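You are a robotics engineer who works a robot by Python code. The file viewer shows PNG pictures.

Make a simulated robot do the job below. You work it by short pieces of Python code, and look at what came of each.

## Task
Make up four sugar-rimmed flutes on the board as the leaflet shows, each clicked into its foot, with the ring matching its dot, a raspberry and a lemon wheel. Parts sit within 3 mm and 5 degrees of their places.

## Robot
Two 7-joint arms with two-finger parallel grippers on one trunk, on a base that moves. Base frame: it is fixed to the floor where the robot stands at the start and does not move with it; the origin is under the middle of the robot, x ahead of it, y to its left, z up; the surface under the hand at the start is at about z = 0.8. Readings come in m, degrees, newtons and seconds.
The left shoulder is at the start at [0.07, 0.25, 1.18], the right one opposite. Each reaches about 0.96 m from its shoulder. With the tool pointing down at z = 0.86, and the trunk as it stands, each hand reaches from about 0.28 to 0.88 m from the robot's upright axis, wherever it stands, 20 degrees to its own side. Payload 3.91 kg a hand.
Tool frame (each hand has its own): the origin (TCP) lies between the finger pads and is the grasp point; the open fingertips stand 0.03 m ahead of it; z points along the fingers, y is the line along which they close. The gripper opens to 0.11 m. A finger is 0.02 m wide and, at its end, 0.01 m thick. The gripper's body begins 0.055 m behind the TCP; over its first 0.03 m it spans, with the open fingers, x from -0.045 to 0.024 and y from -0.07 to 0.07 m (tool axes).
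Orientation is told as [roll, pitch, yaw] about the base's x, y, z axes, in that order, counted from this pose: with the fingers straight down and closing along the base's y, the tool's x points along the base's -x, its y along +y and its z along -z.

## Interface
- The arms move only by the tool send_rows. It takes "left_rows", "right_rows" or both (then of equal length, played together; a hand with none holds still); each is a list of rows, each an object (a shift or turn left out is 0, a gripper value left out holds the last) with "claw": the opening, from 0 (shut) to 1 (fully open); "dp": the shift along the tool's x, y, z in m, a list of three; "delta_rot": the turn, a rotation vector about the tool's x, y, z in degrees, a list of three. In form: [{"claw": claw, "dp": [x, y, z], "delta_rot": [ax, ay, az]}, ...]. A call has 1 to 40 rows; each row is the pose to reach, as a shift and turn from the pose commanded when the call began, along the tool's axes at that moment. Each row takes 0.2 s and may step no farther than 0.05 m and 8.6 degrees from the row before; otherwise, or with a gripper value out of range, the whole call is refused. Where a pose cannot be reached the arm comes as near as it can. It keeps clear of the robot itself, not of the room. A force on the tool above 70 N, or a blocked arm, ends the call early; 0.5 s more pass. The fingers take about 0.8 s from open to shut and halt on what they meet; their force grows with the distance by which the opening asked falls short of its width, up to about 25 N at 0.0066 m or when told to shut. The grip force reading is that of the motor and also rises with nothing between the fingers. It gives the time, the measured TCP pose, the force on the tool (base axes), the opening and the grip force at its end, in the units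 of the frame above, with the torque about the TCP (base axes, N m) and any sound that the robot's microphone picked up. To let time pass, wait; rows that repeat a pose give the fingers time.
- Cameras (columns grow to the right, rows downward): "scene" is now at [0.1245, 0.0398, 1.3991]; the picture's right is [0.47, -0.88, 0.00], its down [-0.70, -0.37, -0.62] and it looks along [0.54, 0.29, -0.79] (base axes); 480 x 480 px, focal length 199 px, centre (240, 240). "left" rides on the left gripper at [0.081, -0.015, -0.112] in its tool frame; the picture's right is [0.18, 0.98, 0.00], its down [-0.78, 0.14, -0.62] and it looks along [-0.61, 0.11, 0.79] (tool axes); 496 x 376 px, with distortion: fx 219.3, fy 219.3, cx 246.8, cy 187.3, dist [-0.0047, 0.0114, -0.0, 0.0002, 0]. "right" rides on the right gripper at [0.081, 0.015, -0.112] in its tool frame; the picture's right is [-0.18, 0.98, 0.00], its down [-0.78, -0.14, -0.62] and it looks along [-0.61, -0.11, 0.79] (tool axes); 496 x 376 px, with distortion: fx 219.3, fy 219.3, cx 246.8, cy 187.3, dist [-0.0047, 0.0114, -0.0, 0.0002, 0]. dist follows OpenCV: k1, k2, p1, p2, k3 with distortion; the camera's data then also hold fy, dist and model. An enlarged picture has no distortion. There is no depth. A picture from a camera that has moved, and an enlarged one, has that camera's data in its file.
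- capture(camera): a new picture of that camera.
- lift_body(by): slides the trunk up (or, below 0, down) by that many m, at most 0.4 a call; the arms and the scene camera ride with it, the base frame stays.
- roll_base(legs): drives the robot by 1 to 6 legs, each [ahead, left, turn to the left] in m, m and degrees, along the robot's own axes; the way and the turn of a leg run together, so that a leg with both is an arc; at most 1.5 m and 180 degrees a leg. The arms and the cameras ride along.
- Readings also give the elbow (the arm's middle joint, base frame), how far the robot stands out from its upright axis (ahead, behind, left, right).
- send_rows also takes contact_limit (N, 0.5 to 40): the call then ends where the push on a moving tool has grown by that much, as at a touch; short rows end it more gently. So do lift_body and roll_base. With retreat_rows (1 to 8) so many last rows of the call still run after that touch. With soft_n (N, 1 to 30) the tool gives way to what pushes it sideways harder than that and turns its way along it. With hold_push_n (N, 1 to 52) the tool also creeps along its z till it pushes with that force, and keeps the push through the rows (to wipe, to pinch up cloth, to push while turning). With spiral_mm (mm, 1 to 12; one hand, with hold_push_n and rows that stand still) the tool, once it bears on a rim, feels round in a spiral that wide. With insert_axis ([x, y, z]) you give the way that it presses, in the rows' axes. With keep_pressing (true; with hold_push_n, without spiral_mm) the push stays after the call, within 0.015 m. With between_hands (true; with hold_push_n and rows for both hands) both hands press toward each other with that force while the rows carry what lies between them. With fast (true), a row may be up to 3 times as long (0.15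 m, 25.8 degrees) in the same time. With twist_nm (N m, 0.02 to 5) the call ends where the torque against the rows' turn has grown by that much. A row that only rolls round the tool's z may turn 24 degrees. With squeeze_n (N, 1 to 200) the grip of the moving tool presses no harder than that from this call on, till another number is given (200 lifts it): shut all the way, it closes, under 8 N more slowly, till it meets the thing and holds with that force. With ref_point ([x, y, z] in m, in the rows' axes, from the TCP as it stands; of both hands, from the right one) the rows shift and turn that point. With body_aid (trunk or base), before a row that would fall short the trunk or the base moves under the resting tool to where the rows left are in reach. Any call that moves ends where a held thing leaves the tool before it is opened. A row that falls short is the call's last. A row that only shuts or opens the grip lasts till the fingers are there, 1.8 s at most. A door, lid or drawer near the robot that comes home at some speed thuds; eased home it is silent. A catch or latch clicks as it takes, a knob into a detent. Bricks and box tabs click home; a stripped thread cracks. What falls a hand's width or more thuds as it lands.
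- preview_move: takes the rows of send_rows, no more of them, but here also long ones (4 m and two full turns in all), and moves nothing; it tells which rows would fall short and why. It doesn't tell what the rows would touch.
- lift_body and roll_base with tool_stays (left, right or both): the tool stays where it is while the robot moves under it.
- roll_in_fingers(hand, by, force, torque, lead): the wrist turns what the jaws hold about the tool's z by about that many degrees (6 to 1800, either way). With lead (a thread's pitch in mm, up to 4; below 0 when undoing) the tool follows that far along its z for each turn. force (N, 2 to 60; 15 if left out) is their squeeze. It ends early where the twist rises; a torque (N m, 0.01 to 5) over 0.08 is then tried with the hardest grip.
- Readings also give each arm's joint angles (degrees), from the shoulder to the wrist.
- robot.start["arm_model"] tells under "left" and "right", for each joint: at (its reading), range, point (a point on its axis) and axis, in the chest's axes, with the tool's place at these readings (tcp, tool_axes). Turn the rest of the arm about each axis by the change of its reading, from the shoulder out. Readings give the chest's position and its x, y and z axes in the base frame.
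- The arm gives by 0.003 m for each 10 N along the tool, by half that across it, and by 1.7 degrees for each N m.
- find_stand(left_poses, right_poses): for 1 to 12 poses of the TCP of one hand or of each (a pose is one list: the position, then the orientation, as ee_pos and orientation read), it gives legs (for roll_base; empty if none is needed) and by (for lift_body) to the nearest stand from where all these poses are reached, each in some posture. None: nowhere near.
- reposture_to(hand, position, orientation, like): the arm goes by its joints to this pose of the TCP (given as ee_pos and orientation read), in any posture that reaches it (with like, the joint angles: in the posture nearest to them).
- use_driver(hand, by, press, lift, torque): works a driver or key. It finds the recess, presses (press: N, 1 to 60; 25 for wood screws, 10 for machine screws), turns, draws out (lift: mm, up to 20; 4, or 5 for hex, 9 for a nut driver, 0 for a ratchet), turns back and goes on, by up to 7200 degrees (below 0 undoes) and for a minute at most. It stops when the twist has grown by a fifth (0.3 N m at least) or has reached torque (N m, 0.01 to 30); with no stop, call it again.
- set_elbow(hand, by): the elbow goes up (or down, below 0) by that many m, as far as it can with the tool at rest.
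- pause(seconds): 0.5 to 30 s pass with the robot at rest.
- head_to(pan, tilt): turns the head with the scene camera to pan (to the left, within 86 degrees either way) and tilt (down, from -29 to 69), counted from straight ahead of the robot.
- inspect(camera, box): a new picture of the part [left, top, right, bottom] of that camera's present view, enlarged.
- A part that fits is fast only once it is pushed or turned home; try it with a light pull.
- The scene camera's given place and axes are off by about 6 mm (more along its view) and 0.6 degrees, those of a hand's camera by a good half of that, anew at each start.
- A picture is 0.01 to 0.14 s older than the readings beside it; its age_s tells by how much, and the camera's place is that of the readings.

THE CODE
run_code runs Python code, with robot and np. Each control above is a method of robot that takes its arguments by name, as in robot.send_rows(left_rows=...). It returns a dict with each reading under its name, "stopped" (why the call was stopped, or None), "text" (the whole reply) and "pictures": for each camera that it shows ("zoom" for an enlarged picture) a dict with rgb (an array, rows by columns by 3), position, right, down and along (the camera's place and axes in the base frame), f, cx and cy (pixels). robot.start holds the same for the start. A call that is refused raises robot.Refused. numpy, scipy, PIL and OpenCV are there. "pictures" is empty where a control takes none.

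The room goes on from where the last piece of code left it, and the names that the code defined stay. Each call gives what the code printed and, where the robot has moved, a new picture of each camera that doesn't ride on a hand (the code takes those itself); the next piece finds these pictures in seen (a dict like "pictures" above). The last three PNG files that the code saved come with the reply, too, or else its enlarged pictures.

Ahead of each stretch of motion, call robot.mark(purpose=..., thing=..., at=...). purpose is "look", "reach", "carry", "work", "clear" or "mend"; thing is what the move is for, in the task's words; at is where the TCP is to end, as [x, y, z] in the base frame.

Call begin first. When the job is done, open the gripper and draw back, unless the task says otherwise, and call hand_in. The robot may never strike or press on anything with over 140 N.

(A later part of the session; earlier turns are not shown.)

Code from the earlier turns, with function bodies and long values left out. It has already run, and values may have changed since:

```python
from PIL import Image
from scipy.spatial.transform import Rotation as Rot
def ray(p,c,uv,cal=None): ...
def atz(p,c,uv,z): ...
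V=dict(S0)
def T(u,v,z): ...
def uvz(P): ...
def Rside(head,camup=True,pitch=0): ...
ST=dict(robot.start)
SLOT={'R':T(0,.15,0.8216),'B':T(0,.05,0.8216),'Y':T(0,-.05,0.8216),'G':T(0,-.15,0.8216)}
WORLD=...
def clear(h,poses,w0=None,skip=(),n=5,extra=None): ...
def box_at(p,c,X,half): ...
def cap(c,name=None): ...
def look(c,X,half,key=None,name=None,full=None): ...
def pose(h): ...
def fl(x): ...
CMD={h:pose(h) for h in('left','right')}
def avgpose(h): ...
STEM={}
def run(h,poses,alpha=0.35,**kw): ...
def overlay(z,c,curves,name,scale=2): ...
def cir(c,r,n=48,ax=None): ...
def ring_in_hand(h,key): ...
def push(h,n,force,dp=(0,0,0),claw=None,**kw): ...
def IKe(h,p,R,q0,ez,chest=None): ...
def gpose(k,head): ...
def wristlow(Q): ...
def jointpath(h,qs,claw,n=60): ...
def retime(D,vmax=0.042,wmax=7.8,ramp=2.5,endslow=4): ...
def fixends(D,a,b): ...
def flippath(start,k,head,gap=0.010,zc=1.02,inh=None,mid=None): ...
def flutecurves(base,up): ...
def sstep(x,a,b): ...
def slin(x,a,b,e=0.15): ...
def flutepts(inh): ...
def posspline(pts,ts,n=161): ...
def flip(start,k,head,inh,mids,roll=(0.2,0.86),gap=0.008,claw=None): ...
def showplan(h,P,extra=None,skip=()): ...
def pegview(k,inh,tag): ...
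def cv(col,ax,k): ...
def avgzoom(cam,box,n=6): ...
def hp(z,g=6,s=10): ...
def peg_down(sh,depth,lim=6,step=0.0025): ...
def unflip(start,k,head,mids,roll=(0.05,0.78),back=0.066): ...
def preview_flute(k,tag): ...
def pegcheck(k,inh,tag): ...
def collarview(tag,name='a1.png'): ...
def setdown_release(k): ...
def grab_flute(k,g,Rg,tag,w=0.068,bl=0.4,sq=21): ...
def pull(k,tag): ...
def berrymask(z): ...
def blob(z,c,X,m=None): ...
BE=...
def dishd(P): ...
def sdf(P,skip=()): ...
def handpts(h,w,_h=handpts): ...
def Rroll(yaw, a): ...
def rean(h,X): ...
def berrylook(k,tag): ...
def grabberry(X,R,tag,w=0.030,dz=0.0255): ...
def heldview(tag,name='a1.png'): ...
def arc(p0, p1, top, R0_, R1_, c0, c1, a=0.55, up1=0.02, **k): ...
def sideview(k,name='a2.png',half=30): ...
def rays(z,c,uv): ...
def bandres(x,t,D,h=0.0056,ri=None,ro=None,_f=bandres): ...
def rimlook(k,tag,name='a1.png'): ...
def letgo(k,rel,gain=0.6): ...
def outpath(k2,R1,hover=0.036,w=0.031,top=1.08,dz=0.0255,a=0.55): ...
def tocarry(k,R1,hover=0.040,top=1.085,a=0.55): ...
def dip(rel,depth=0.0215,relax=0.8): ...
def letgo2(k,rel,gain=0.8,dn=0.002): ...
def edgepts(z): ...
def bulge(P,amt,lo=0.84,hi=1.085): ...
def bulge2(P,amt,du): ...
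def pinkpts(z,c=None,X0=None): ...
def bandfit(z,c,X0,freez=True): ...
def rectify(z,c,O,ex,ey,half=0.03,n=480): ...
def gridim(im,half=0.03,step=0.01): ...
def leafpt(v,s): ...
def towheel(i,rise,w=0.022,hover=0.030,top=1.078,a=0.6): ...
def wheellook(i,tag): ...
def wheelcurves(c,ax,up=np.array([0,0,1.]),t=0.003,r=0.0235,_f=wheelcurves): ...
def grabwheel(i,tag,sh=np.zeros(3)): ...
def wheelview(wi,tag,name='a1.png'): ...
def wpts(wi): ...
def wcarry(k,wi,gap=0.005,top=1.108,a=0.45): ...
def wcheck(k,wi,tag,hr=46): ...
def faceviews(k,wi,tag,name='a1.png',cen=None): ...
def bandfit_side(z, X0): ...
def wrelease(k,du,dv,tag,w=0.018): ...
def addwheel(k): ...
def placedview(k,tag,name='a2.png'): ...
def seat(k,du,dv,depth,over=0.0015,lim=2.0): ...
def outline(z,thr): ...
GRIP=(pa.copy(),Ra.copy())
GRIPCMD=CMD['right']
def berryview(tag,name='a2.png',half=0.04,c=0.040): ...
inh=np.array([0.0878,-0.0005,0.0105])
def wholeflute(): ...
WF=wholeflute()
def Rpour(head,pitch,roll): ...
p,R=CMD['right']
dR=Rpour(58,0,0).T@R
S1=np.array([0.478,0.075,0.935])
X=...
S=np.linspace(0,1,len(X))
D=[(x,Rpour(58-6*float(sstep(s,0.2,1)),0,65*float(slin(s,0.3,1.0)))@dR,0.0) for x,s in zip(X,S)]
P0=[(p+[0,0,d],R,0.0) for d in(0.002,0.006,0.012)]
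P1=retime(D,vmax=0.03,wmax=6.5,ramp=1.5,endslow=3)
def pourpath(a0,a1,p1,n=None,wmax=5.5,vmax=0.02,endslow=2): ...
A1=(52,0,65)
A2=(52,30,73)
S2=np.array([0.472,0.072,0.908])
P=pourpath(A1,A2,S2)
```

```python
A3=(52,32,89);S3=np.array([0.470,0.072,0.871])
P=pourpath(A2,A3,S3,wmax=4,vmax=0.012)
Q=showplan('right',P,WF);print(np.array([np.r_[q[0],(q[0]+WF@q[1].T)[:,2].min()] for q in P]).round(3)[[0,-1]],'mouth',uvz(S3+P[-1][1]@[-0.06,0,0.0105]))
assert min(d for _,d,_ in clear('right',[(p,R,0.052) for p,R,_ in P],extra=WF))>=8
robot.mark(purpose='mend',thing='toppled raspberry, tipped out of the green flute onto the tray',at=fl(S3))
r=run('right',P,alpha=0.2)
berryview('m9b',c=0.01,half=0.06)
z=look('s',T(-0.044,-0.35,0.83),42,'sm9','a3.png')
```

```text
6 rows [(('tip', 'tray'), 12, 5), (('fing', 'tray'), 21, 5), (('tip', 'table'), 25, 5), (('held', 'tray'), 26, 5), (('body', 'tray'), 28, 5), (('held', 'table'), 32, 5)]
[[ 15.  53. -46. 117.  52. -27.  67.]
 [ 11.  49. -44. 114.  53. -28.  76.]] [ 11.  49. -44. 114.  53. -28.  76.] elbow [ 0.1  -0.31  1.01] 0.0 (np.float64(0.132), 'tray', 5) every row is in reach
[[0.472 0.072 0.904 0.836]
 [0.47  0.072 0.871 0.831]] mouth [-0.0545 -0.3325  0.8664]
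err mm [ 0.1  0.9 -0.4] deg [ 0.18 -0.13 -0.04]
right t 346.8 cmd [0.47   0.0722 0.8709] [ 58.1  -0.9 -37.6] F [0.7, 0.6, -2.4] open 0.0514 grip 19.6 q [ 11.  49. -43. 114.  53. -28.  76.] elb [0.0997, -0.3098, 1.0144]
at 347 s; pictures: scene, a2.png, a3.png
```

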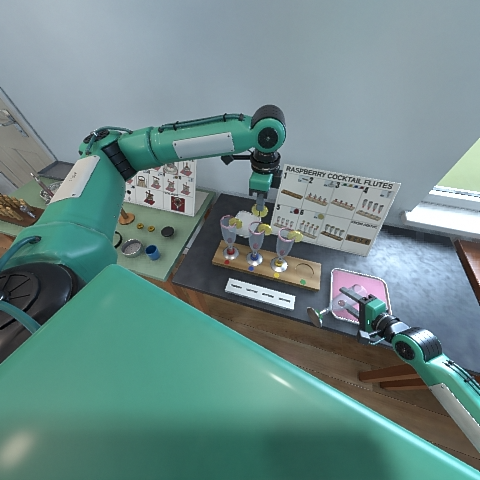

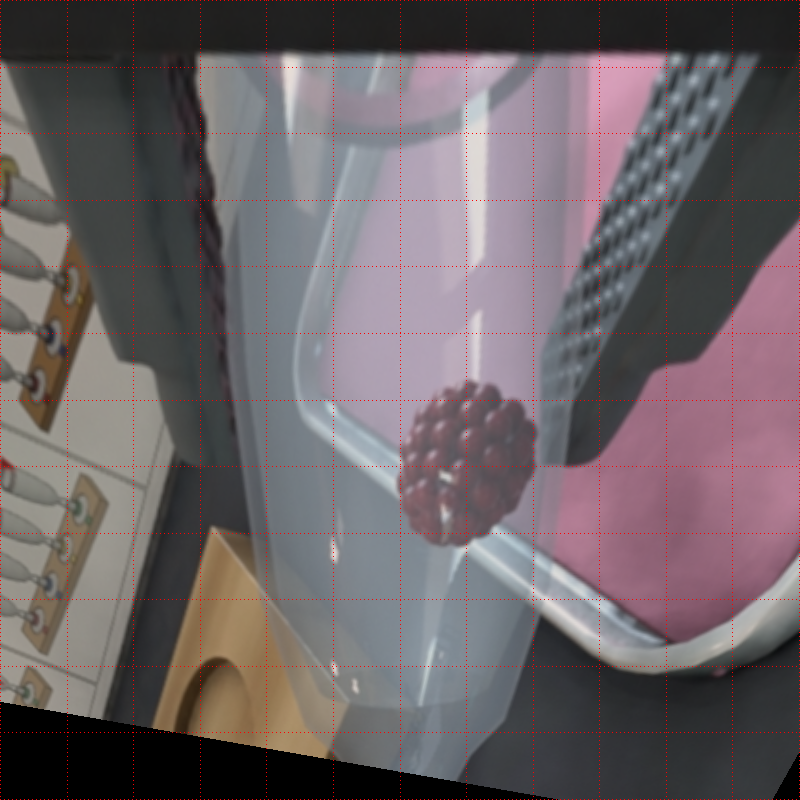

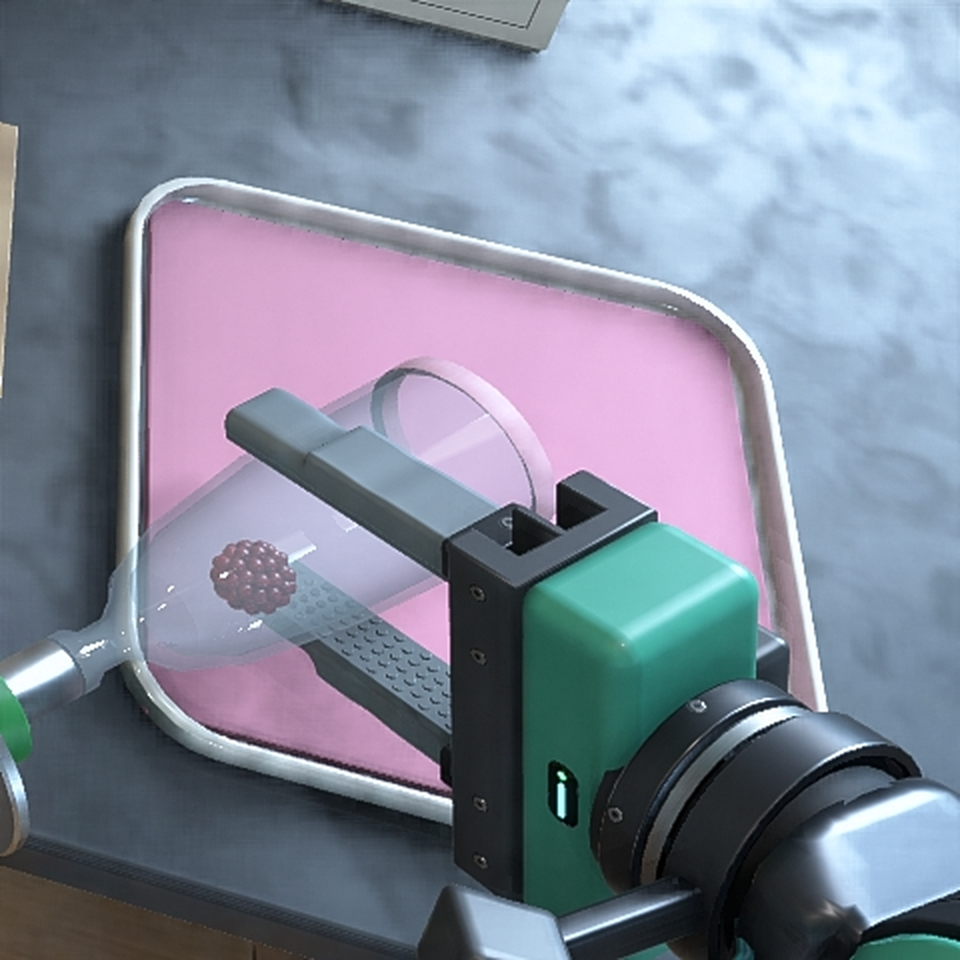

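```python
def lowz(A,xy,margin=0.010):
    R=Rpour(*A)@dR;hp=handpts('right',0.052)
    a=np.vstack(list(hp.values()))@R.T;b=WF@R.T
    return np.r_[xy,max(0.813+margin-a[:,2].min(),0.806+margin-b[:,2].min())]
A4=(57,32,116);S4=lowz(A4,[0.482,0.078]);R=Rpour(*A4)
print(S4,'slope',np.degrees(np.arcsin(R[2,0]*-1)),'mouth',uvz(S4+R@[-0.06,0,0.0105]),(S4+WF@R.T)[:,2].min())
P=pourpath(A3,A4,S4,wmax=4.5,vmax=0.012,endslow=3)
Q=showplan('right',P,WF,skip=())
r=run('right',P,alpha=0.2)
berryview('m10b',c=0.01,half=0.06)
z=look('s',T(-0.044,-0.33,0.83),52,'sm10','a3.png')
```

```text
[0.482  0.078  0.8701] slope -21.82419072794348 mouth [-0.0527 -0.3308  0.8422] 0.8166091523876141
8 rows [(('held', 'tray'), 4, 7), (('tip', 'tray'), 10, 4), (('body', 'tray'), 16, 7), (('held', 'table'), 17, 7), (('fing', 'tray'), 19, 3), (('tip', 'table'), 23, 4)]
[[ 11.  49. -43. 114.  55. -28.  77.]
 [ 12.  47. -41. 111.  64. -32.  86.]] [ 12.  46. -41. 111.  66. -32.  88.] elbow [ 0.11 -0.3   1.  ] 0.0 (np.float64(0.123), 'tray', 7) every row is in reach
err mm [-1.4  0.6  0.6] deg [0.02 0.01 0.17]
right t 348.8 cmd [0.4817 0.0781 0.8702] [ 55.2  21.8 -47.5] F [0.2, 0.0, -0.9] open 0.0514 grip 20.1 q [ 12.  47. -41. 111.  66. -32.  88.] elb [0.1071, -0.2948, 1.0062]
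at 349 s; pictures: scene, a2.png, a3.png
```

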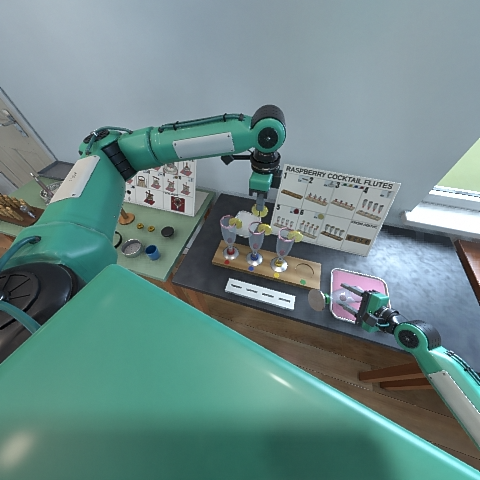

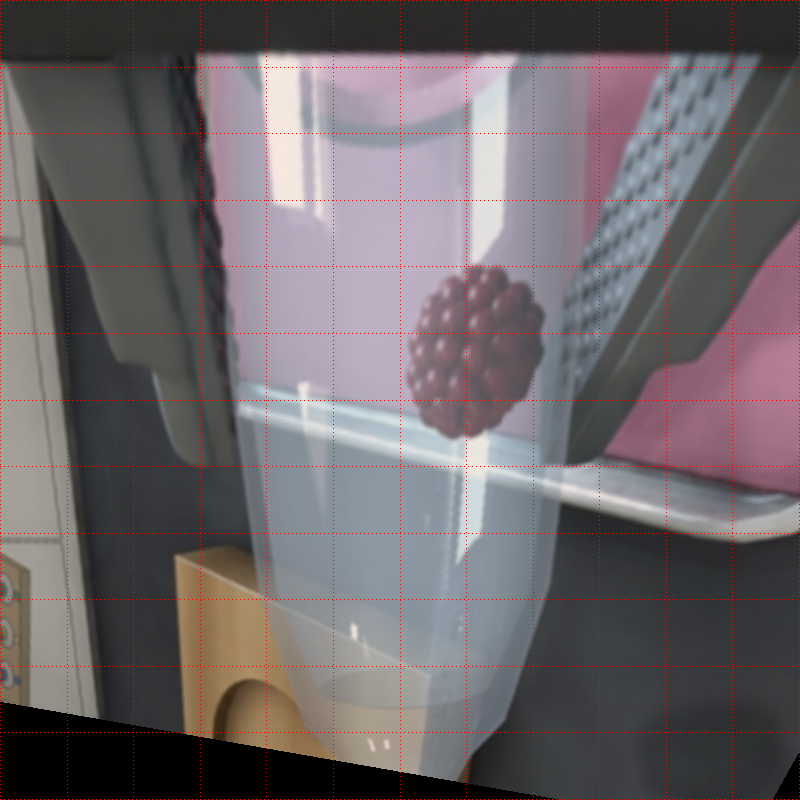

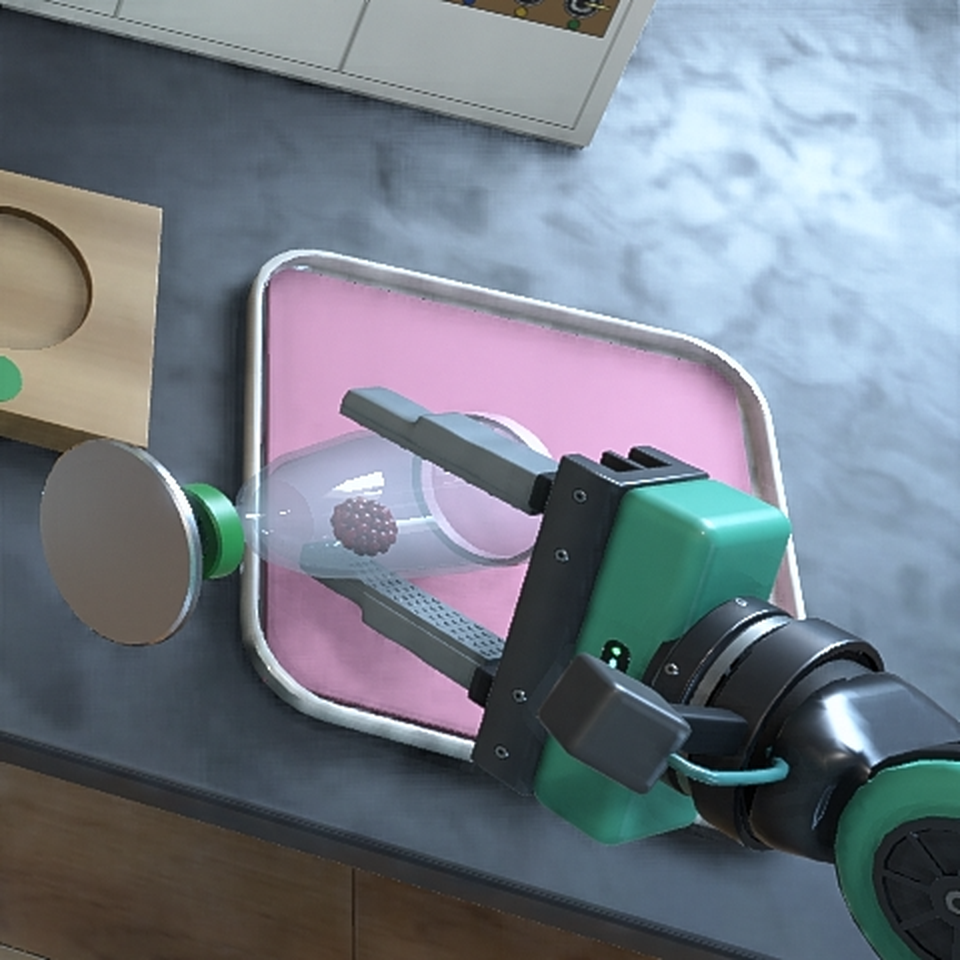

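```python
A5=(58,32,123);S5=lowz(A5,[0.483,0.079],0.009);R=Rpour(*A5)
print(S5,'slope',np.degrees(np.arcsin(R[2,0]*-1)),'mouth',uvz(S5+R@[-0.06,0,0.0105]),(S5+WF@R.T)[:,2].min())
P=pourpath(A4,A5,S5,wmax=1.8,vmax=0.006,endslow=2)
print(len(P),clear('right',[(p,R,0.052) for p,R,_ in P],extra=WF))
r=run('right',P,alpha=0.2)
berryview('m11b',c=0.01,half=0.06)
z=look('s',T(-0.044,-0.33,0.83),52,'sm11','a3.png');collarview('m11')
```

```text
[0.483  0.079  0.8728] slope -27.50849340296985 mouth [-0.0558 -0.3295  0.8395] 0.8149531229229505
5 [(('held', 'tray'), 2, 4), (('tip', 'tray'), 11, 0), (('held', 'table'), 16, 4), (('body', 'tray'), 17, 0), (('fing', 'tray'), 20, 0)]
err mm [-0.3  0.6  1.9] deg [-0.2   0.08  0.03]
right t 350.1 cmd [0.4829 0.0791 0.8732] [ 53.3  27.4 -51.1] F [0.9, -0.4, -0.9] open 0.0514 grip 19.1 q [ 12.  46. -39. 111.  67. -34.  93.] elb [0.109, -0.2937, 1.0029]
at 351 s; pictures: scene, a2.png, a3.png, a1.png
```

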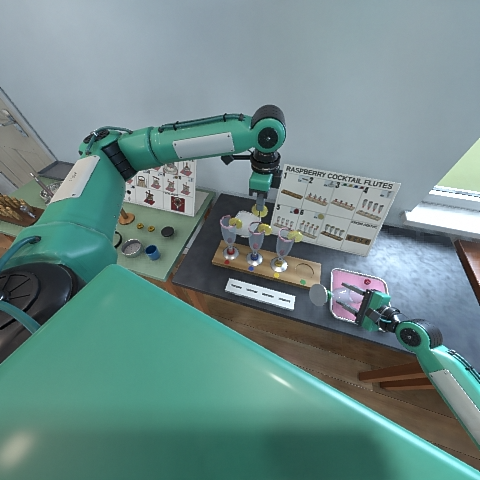

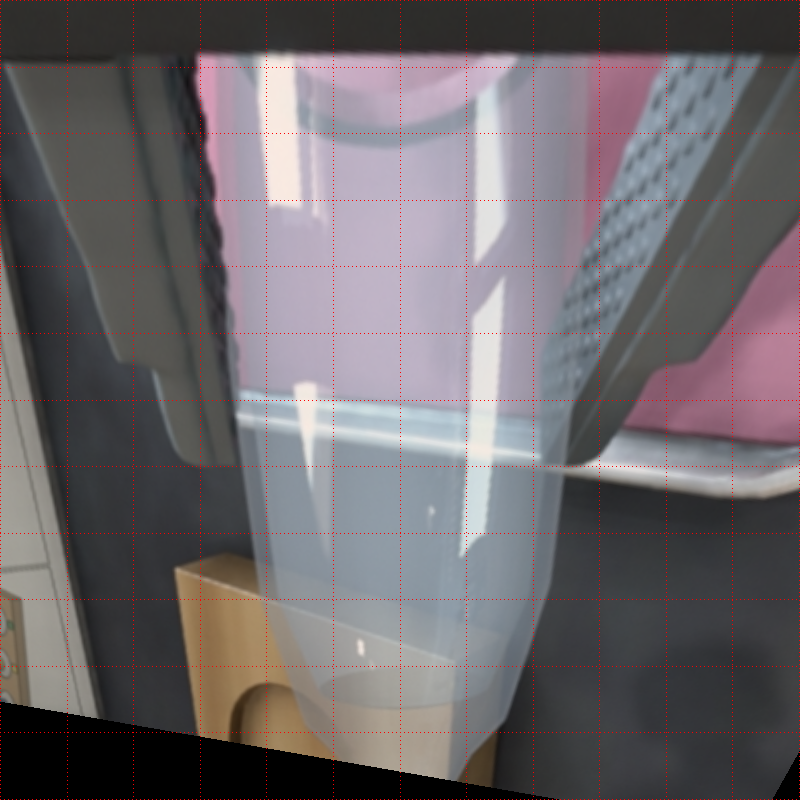

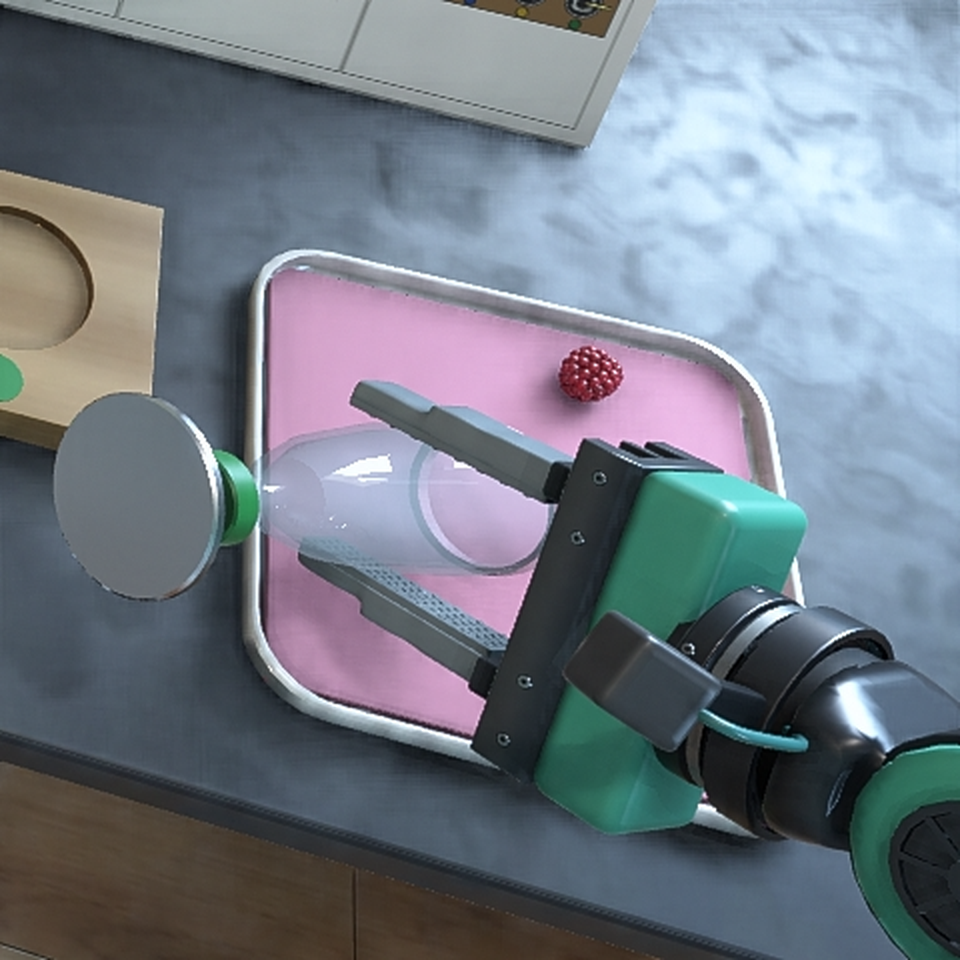

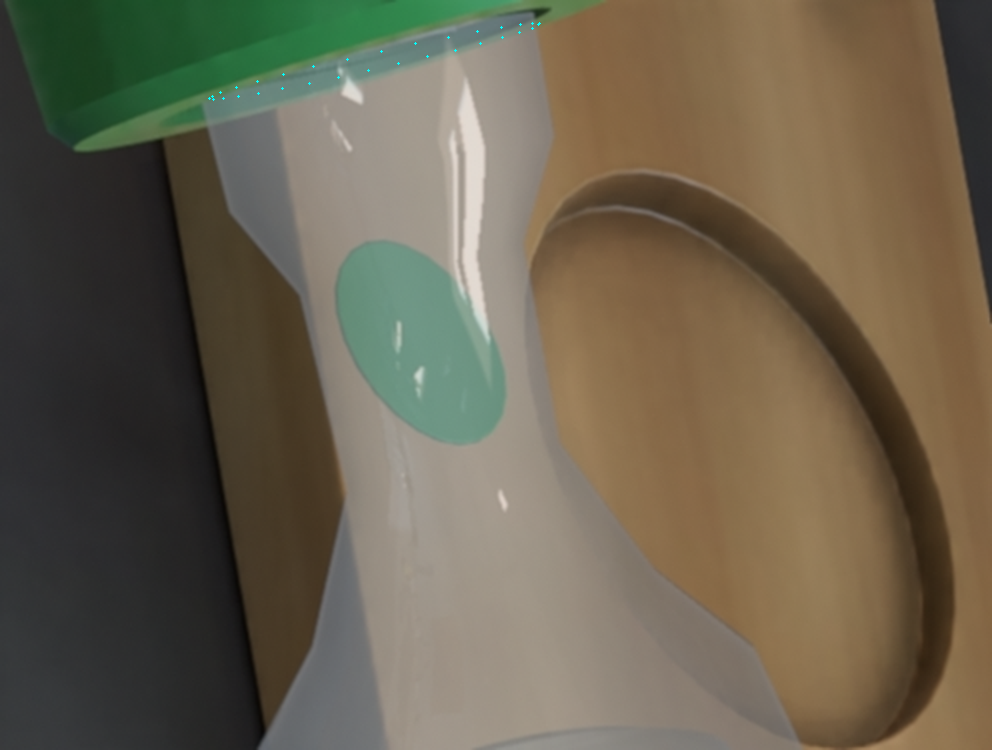

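```python
import inspect as _i
ps=cap('s','a1.png');pr=cap('r','a2.png')
z=avgzoom('scene',box_at(ps,'s',T(0.03,-0.33,0.83),42),3);V['sm12']=z
Image.fromarray(z['rgb'].astype('uint8')).resize((960,960),Image.LANCZOS).save('a3.png')
print(CMD['right'][0],A5,A4,A3,A2,A1,S1,S2,S3,GRIP[0],GRIPCMD[0],SLOT['G'],STEM['G'],inh)
print({k:v for k,v in ST.items() if 'right' in k})
```

```text
[0.4829 0.0791 0.8732] (58, 32, 123) (57, 32, 116) (52, 32, 89) (52, 30, 73) (52, 0, 65) [0.478 0.075 0.935] [0.472 0.072 0.908] [0.47  0.072 0.871] [0.5363 0.2238 0.9518] [0.5361 0.2231 0.9523] [0.5424 0.2319 0.8224] [0.5422 0.2327 0.8616] [ 0.0878 -0.0005  0.0105]
{'right_ee_pos': [0.4828, 0.0798, 0.8741], 'right_orientation': [53.0, 27.3, -51.2], 'right_wrist_force': [0.9, -0.4, -0.9], 'right_ft_torque': [-0.06, -0.06, 0.01], 'right_opening': 0.0514, 'right_grip_force': 19.1, 'right_joint angles': [11.5, 46.1, -39.4, 111.2, 66.9, -34.1, 93.1], 'right_elbow': [0.109, -0.2937, 1.0029], "right joints allow a turn about the tool's z of": [110.0, -360.0], 'stopped in row 5 (right hand)': "the force on the tool changed by as much as was asked; the commanded pose now lies on the row's line, as far along as the tool got", 'right_mean force': [0.14, -0.11, -0.03], 'stopped in row 12 (right hand)': "the force on the tool changed by as much as was asked; the commanded pose now lies on the row's line, as far along as the tool got", 'the right tool went since the first touch': [0.0004, 0.0004, -0.0001], 'stopped in row 7 (right hand)': 'the held thing left the tool; the commanded pose is now the measured one', 'stopped in row 4 (right hand)': "the force on the tool changed by as much as was asked; the commanded pose now lies on the row's line, as far along as the tool got", 'stopped in row 10 (right hand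)': "the force on the tool changed by as much as was asked; the commanded pose now lies on the row's line, as far along as the tool got"}
at 351 s; pictures: a1.png, a2.png, a3.png
```

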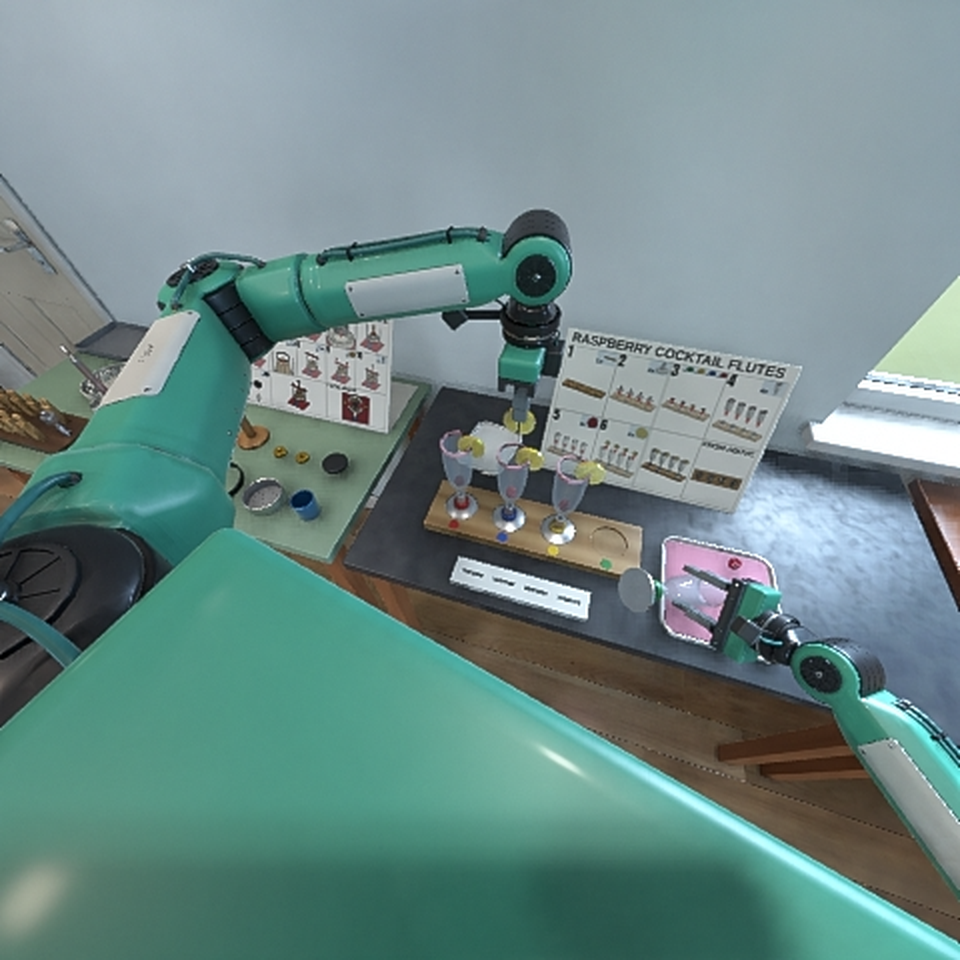

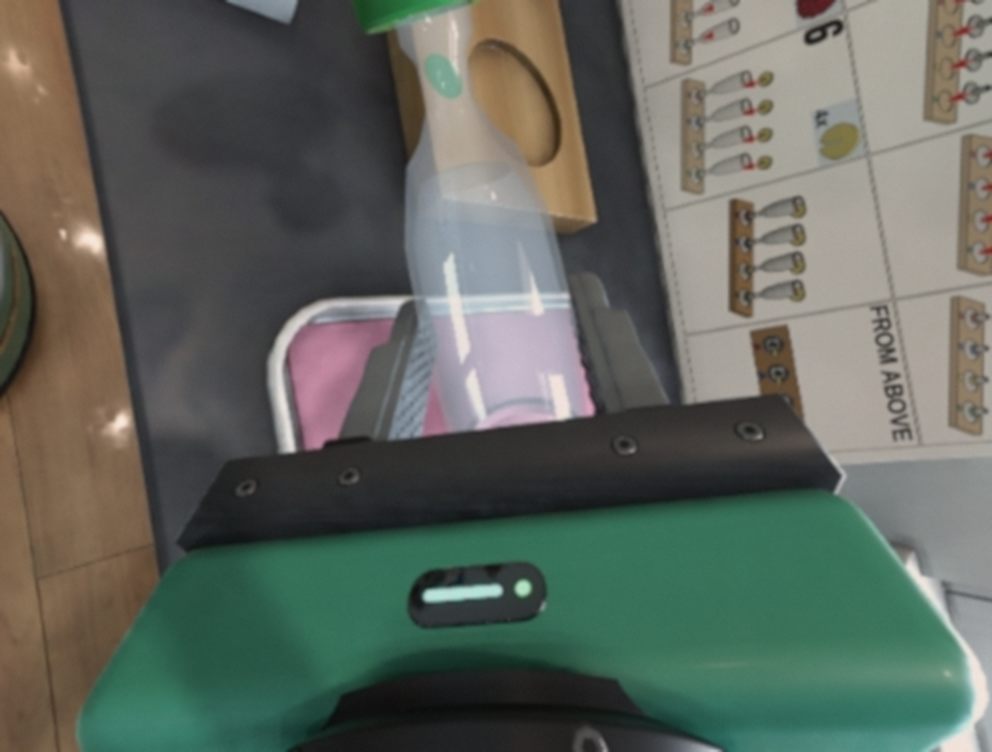

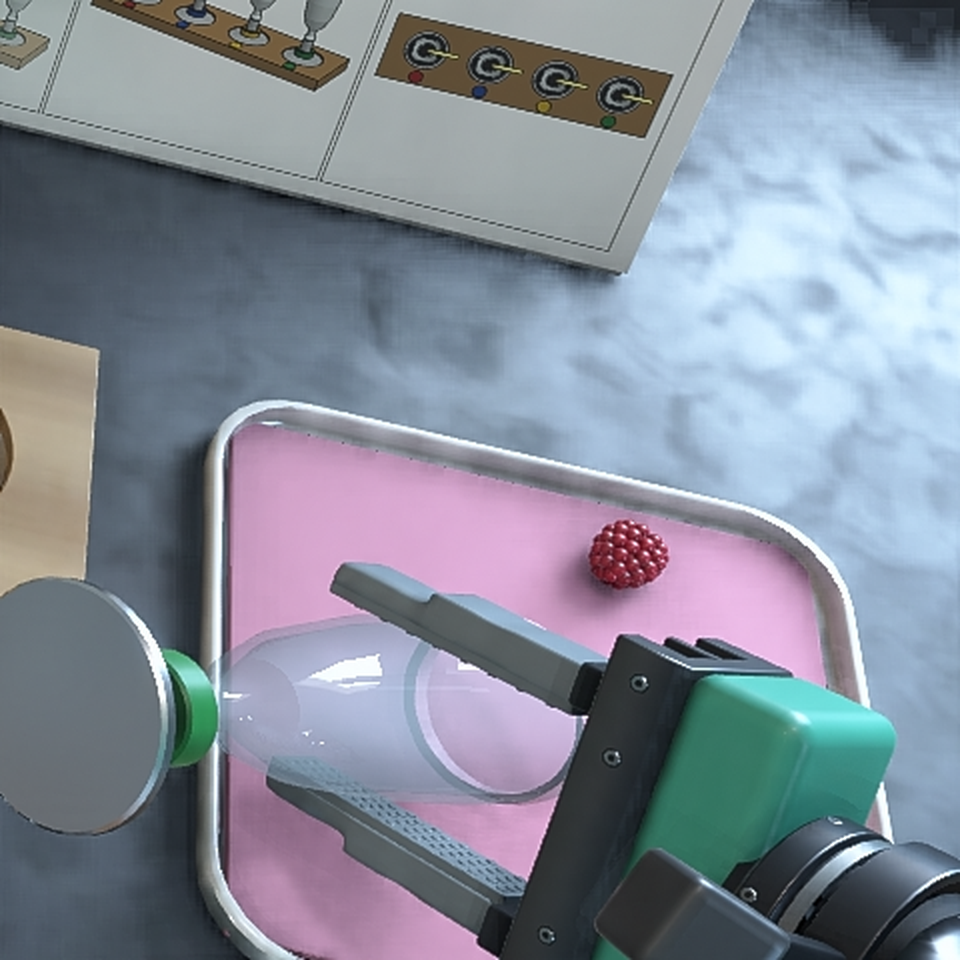

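```python
X=atz(V['sm12'],'s',np.array([628,554])/2,0.8147);print(X,uvz(X))
z=avgzoom('scene',box_at(ps,'s',X,10),8);V['sm13']=z
im=np.clip(z['rgb']*1.0,0,255)
Image.fromarray(im.astype('uint8')).resize((960,960),Image.LANCZOS).save('a1.png')
t,d=ray(z,'s',(z['cx'],z['cy']));print(t,X-t,(X-t)/np.linalg.norm(X-t))
print(WF.shape,WF.min(0),WF.max(0))
```

```text
[0.611  0.0091 0.8147] [ 0.0256 -0.3818  0.8147]
[0.0946 0.2705 1.5025] [ 0.5164 -0.2614 -0.6878] [ 0.5745 -0.2908 -0.7651]
(144, 3) [-0.06   -0.033  -0.0225] [0.1345 0.033  0.0435]
at 351 s; pictures: a1.png
```

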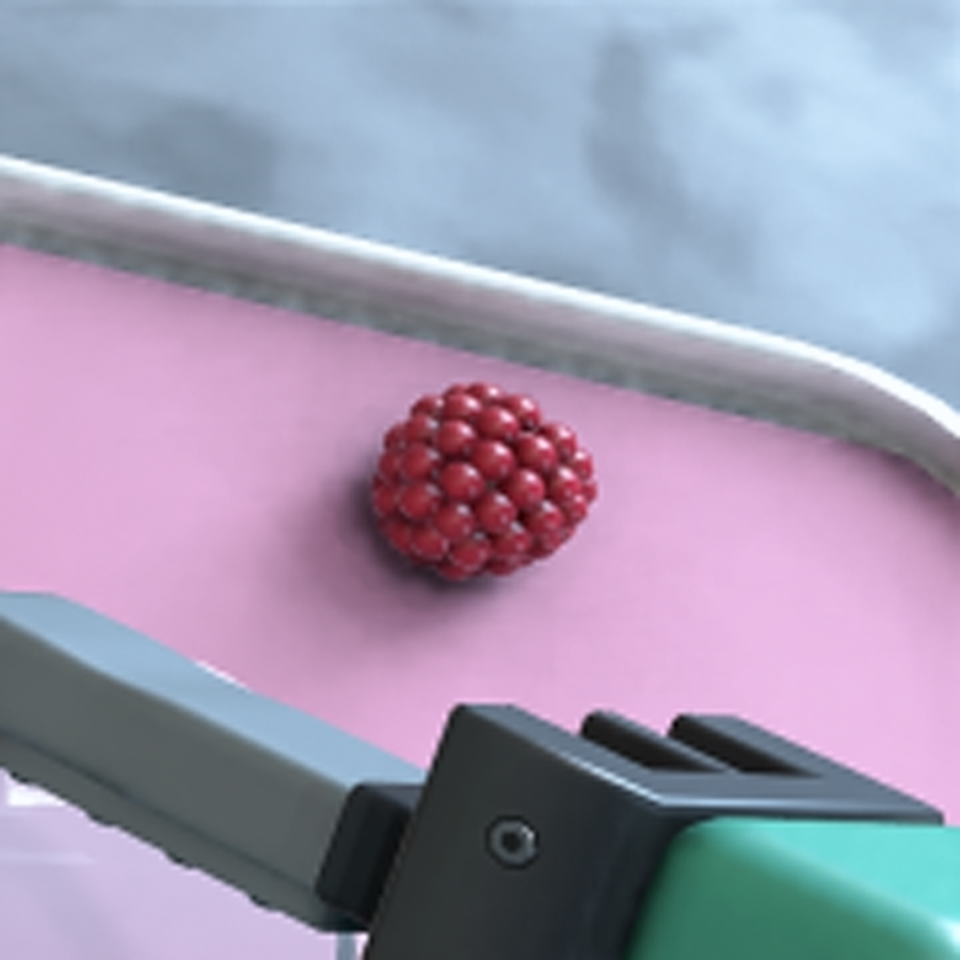

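```python
BE['G']=X.copy();print(BE)
p0=CMD['right'][0]
HOV=GRIPCMD[0]+[0,0,0.016]
S=np.linspace(0,1,161)
pp=posspline([p0,p0+[-0.002,-0.001,0.022],[0.480,0.078,0.945],[0.495,0.105,0.982],[0.522,0.17,0.992],[0.535,0.217,0.985],HOV],[0,0.12,0.38,0.6,0.78,0.92,1])
D=[]
for s,p in zip(S,pp):
    roll=123*(1-slin(s,0.04,0.72));pit=32*(1-sstep(s,0.08,0.55));hd=58-5*np.sin(np.pi*np.clip(s/0.8,0,1))
    D.append((p,Rpour(hd,float(pit),float(roll))@dR,0.0))
P=retime(D,vmax=0.03,wmax=6.5,ramp=2,endslow=4)
Q=showplan('right',P,extra=WF)
print([round(float((p+WF@R.T)[:,2].min()),3) for p,R,_ in P])
```

```text
{'G': array([0.611 , 0.0091, 0.8147])}
26 rows [(('held', 'board'), 12, 25), (('held', 'tray'), 14, 0), (('tip', 'LY'), 15, 24), (('held', 'LY'), 22, 25), (('tip', 'tray'), 26, 0), (('held', 'table'), 28, 0)]
[[ 11.  46. -38. 113.  64. -35.  96.]
 [ 14.  52. -44. 116.  65. -21.  70.]
 [ 28.  59. -66. 115.  62.   6.  50.]
 [ 26.  57. -63. 113.  48.  13.  32.]
 [ 29.  49. -62. 112.  34.   7.  14.]
 [ 33.  37. -65. 103.  32.   4.  13.]] [ 33.  37. -65. 103.  32.   4.  13.] elbow [ 0.22 -0.24  1.  ] 0.0002 (np.float64(0.11), 'tray', 25) every row is in reach
[0.827, 0.841, 0.852, 0.863, 0.874, 0.884, 0.877, 0.87, 0.863, 0.857, 0.852, 0.847, 0.843, 0.841, 0.84, 0.84, 0.841, 0.842, 0.845, 0.849, 0.855, 0.857, 0.856, 0.852, 0.84, 0.834]
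at 351 s; pictures: scene
```

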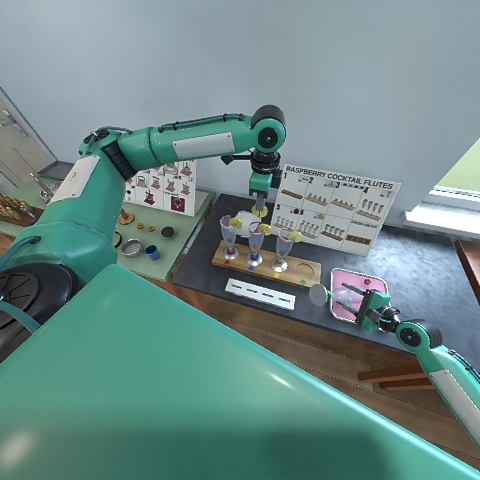

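```python
robot.mark(purpose='mend',thing='green flute back to its place on the board',at=fl(HOV))
r=run('right',P,alpha=0.2)
collarview('m14','a1.png')
ps=cap('s')
pa,Ra=avgpose('right');foot=pa+Ra@np.array([0.1345,-0.0005,0.0105]);print('foot',foot,foot-SLOT['G'],'axis',Ra[:,0])
z=avgzoom('scene',box_at(ps,'s',SLOT['G']+[0,0,0.03],22),3);V['sm14']=z
overlay(z,'s',[(cir(SLOT['G'],0.034,60),'cyan'),(cir(foot,0.033,60),'yellow')],'a2.png')
cap('r','a3.png');
```

```text
err mm [-0.4 -1.4 -1.4] deg [-0.08 -0.09 -0.19]
right t 356.9 cmd [0.536  0.2228 0.968 ] [-158.5  -89.9 -143.5] F [0.2, 0.4, -1.5] open 0.0514 grip 20.2 q [ 33.  37. -65. 104.  42.   4.   3.] elb [0.224, -0.2445, 1.009]
foot [0.542  0.2303 0.8325] [-0.0004 -0.0016  0.0101] axis [ 0.0026 -0.0001 -1.    ]
at 357 s; pictures: scene, a1.png, a2.png, a3.png
```

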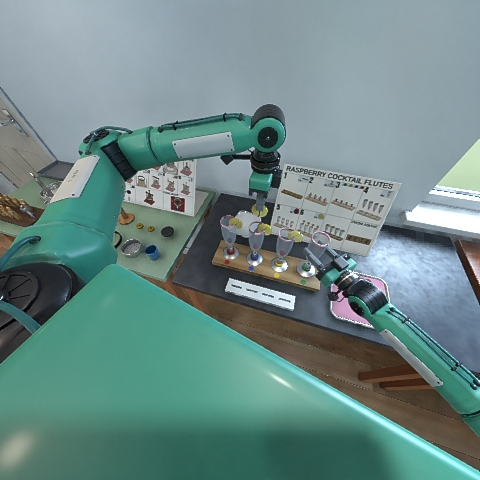

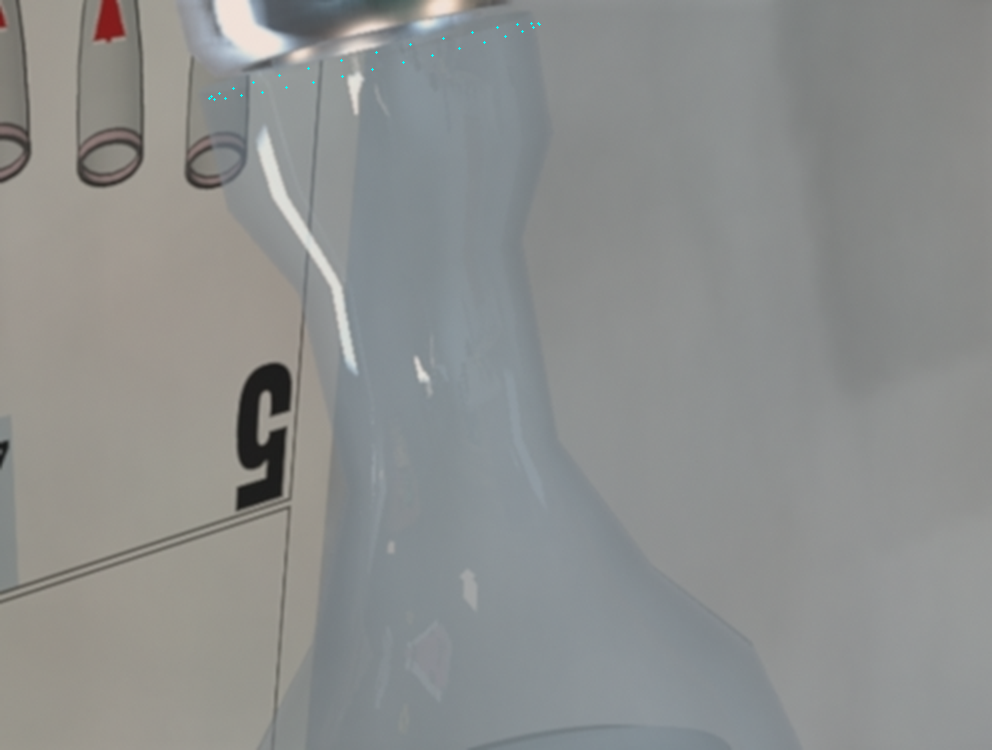

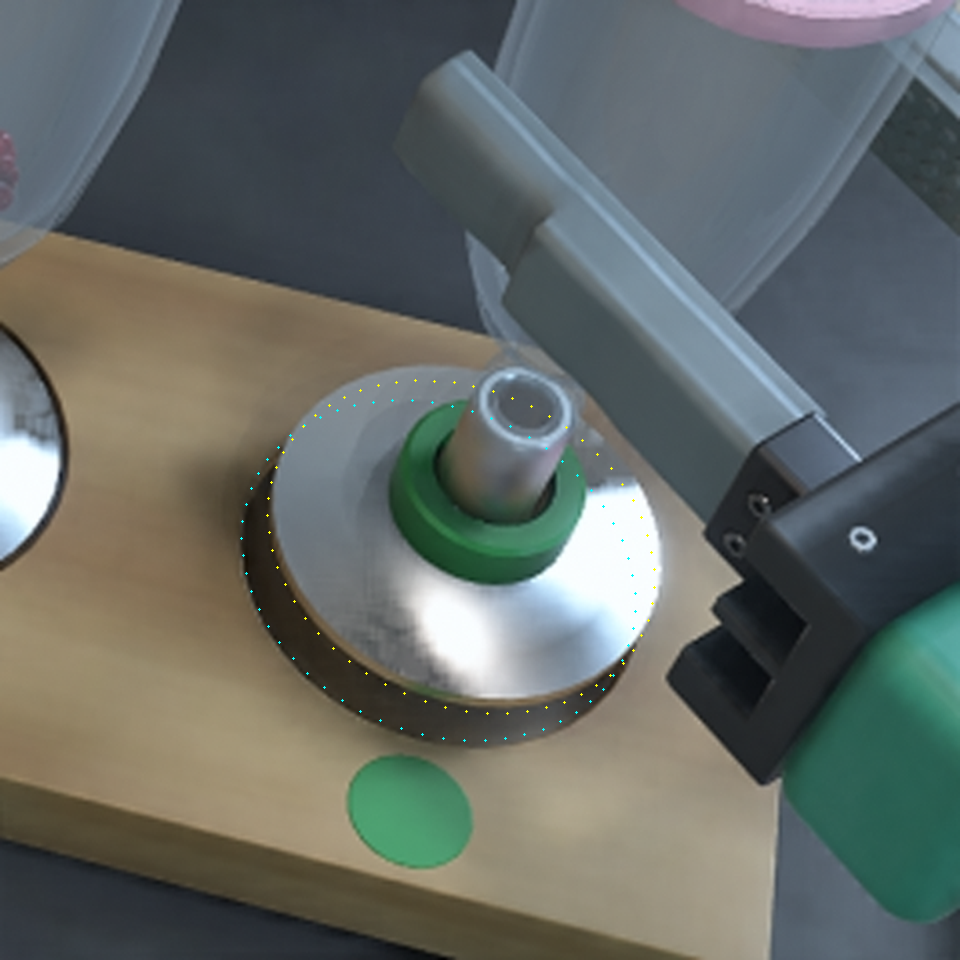

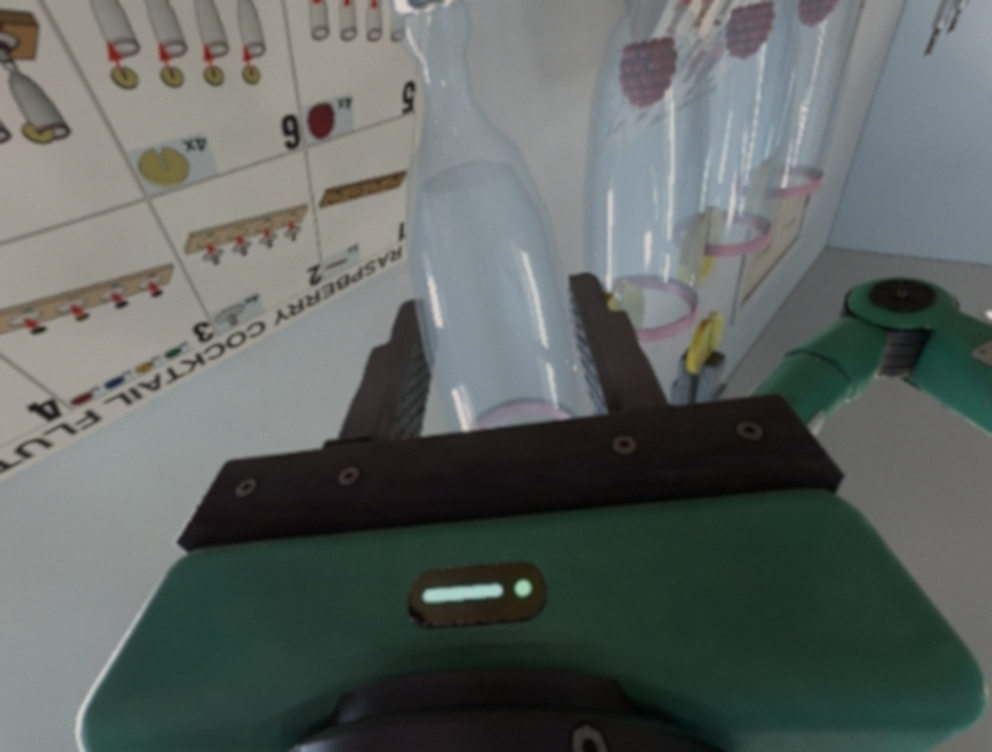

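```python
print([k for k in V if 'm' in k][-50:])
print('GRIP',GRIP[0],np.degrees(Rot.from_matrix(avgpose('right')[1]@GRIP[1].T).as_rotvec()).round(2),avgpose('right')[0]-GRIP[0],pose('right')[0],ST['right_ee_pos'])
```

```text
['rimR', 'rimB', 'rimY', 'rimG', 'sarm', 'lwG1rim', 'lwG2rim', 'lwG3rim', 'lwY1rim', 'lwY2rim', 'lwY3rim', 'lwB1rim', 'lwB2rim', 'lwB3rim', 'lwR1rim', 'lwR2rim', 'lwR3rim', 'lm1rim', 'sm1', 'rm1', 'lm1b', 'lm2rim', 'sm2', 'rm2', 'sm3', 'rm4', 'rm4b', 'rm5', 'sm5', 'rm6', 'rm6b', 'rm7', 'rm7b', 'sm7', 'rm8b', 'rm8', 'sm8', 'rm9b', 'sm9', 'rm10b', 'sm10', 'rm11b', 'sm11', 'rm11', 'sm12', 'sm13', 'rm14', 'sm14']
GRIP [0.5363 0.2238 0.9518] [-0.03 -0.08 -0.33] [-0.0006 -0.0021  0.0152] [0.5361 0.2218 0.967 ] [0.5353, 0.2216, 0.9669]
at 357 s; pictures: none, as the robot has not moved
```

```python
def u8(z):return np.clip(z['rgb'],0,255).astype('uint8')
print([(k,V[k]['rgb'].shape,round(V[k]['f']),round(V[k]['cx'],1),round(V[k]['cy'],1)) for k in['rm4','rm5','rm6','rm14','sm3','sm5','sm14']])
Image.fromarray(np.vstack([np.hstack([u8(V['rm4']),u8(V['rm5'])]),np.hstack([u8(V['rm6']),u8(V['rm14'])])])).save('a1.png')
ex=np.array([0,-1,0.]);ey=np.array([1,0,0.])
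ims=[]
for k,zz in(('sm3',0.8224),('sm5',0.8224),('sm14',0.8224)):
    ims.append(gridim(rectify(V[k],'s',np.r_[SLOT['G'][:2],zz],ex,ey,half=0.05,n=500),half=0.05))
Image.fromarray(np.hstack(ims).astype('uint8')).save('a2.png')
```

```text
[('rm4', (375, 496, 3), 358, 234.5, 305.3), ('rm5', (375, 496, 3), 989, 323.6, 843.7), ('rm6', (375, 496, 3), 989, 323.6, 843.7), ('rm14', (375, 496, 3), 989, 323.6, 843.7), ('sm3', (480, 480, 3), 596, 64.5, 213.3), ('sm5', (480, 480, 3), 1590, -348.8, 140.0), ('sm14', (480, 480, 3), 2168, -485.5, -53.5)]
at 357 s; pictures: a1.png, a2.png
```

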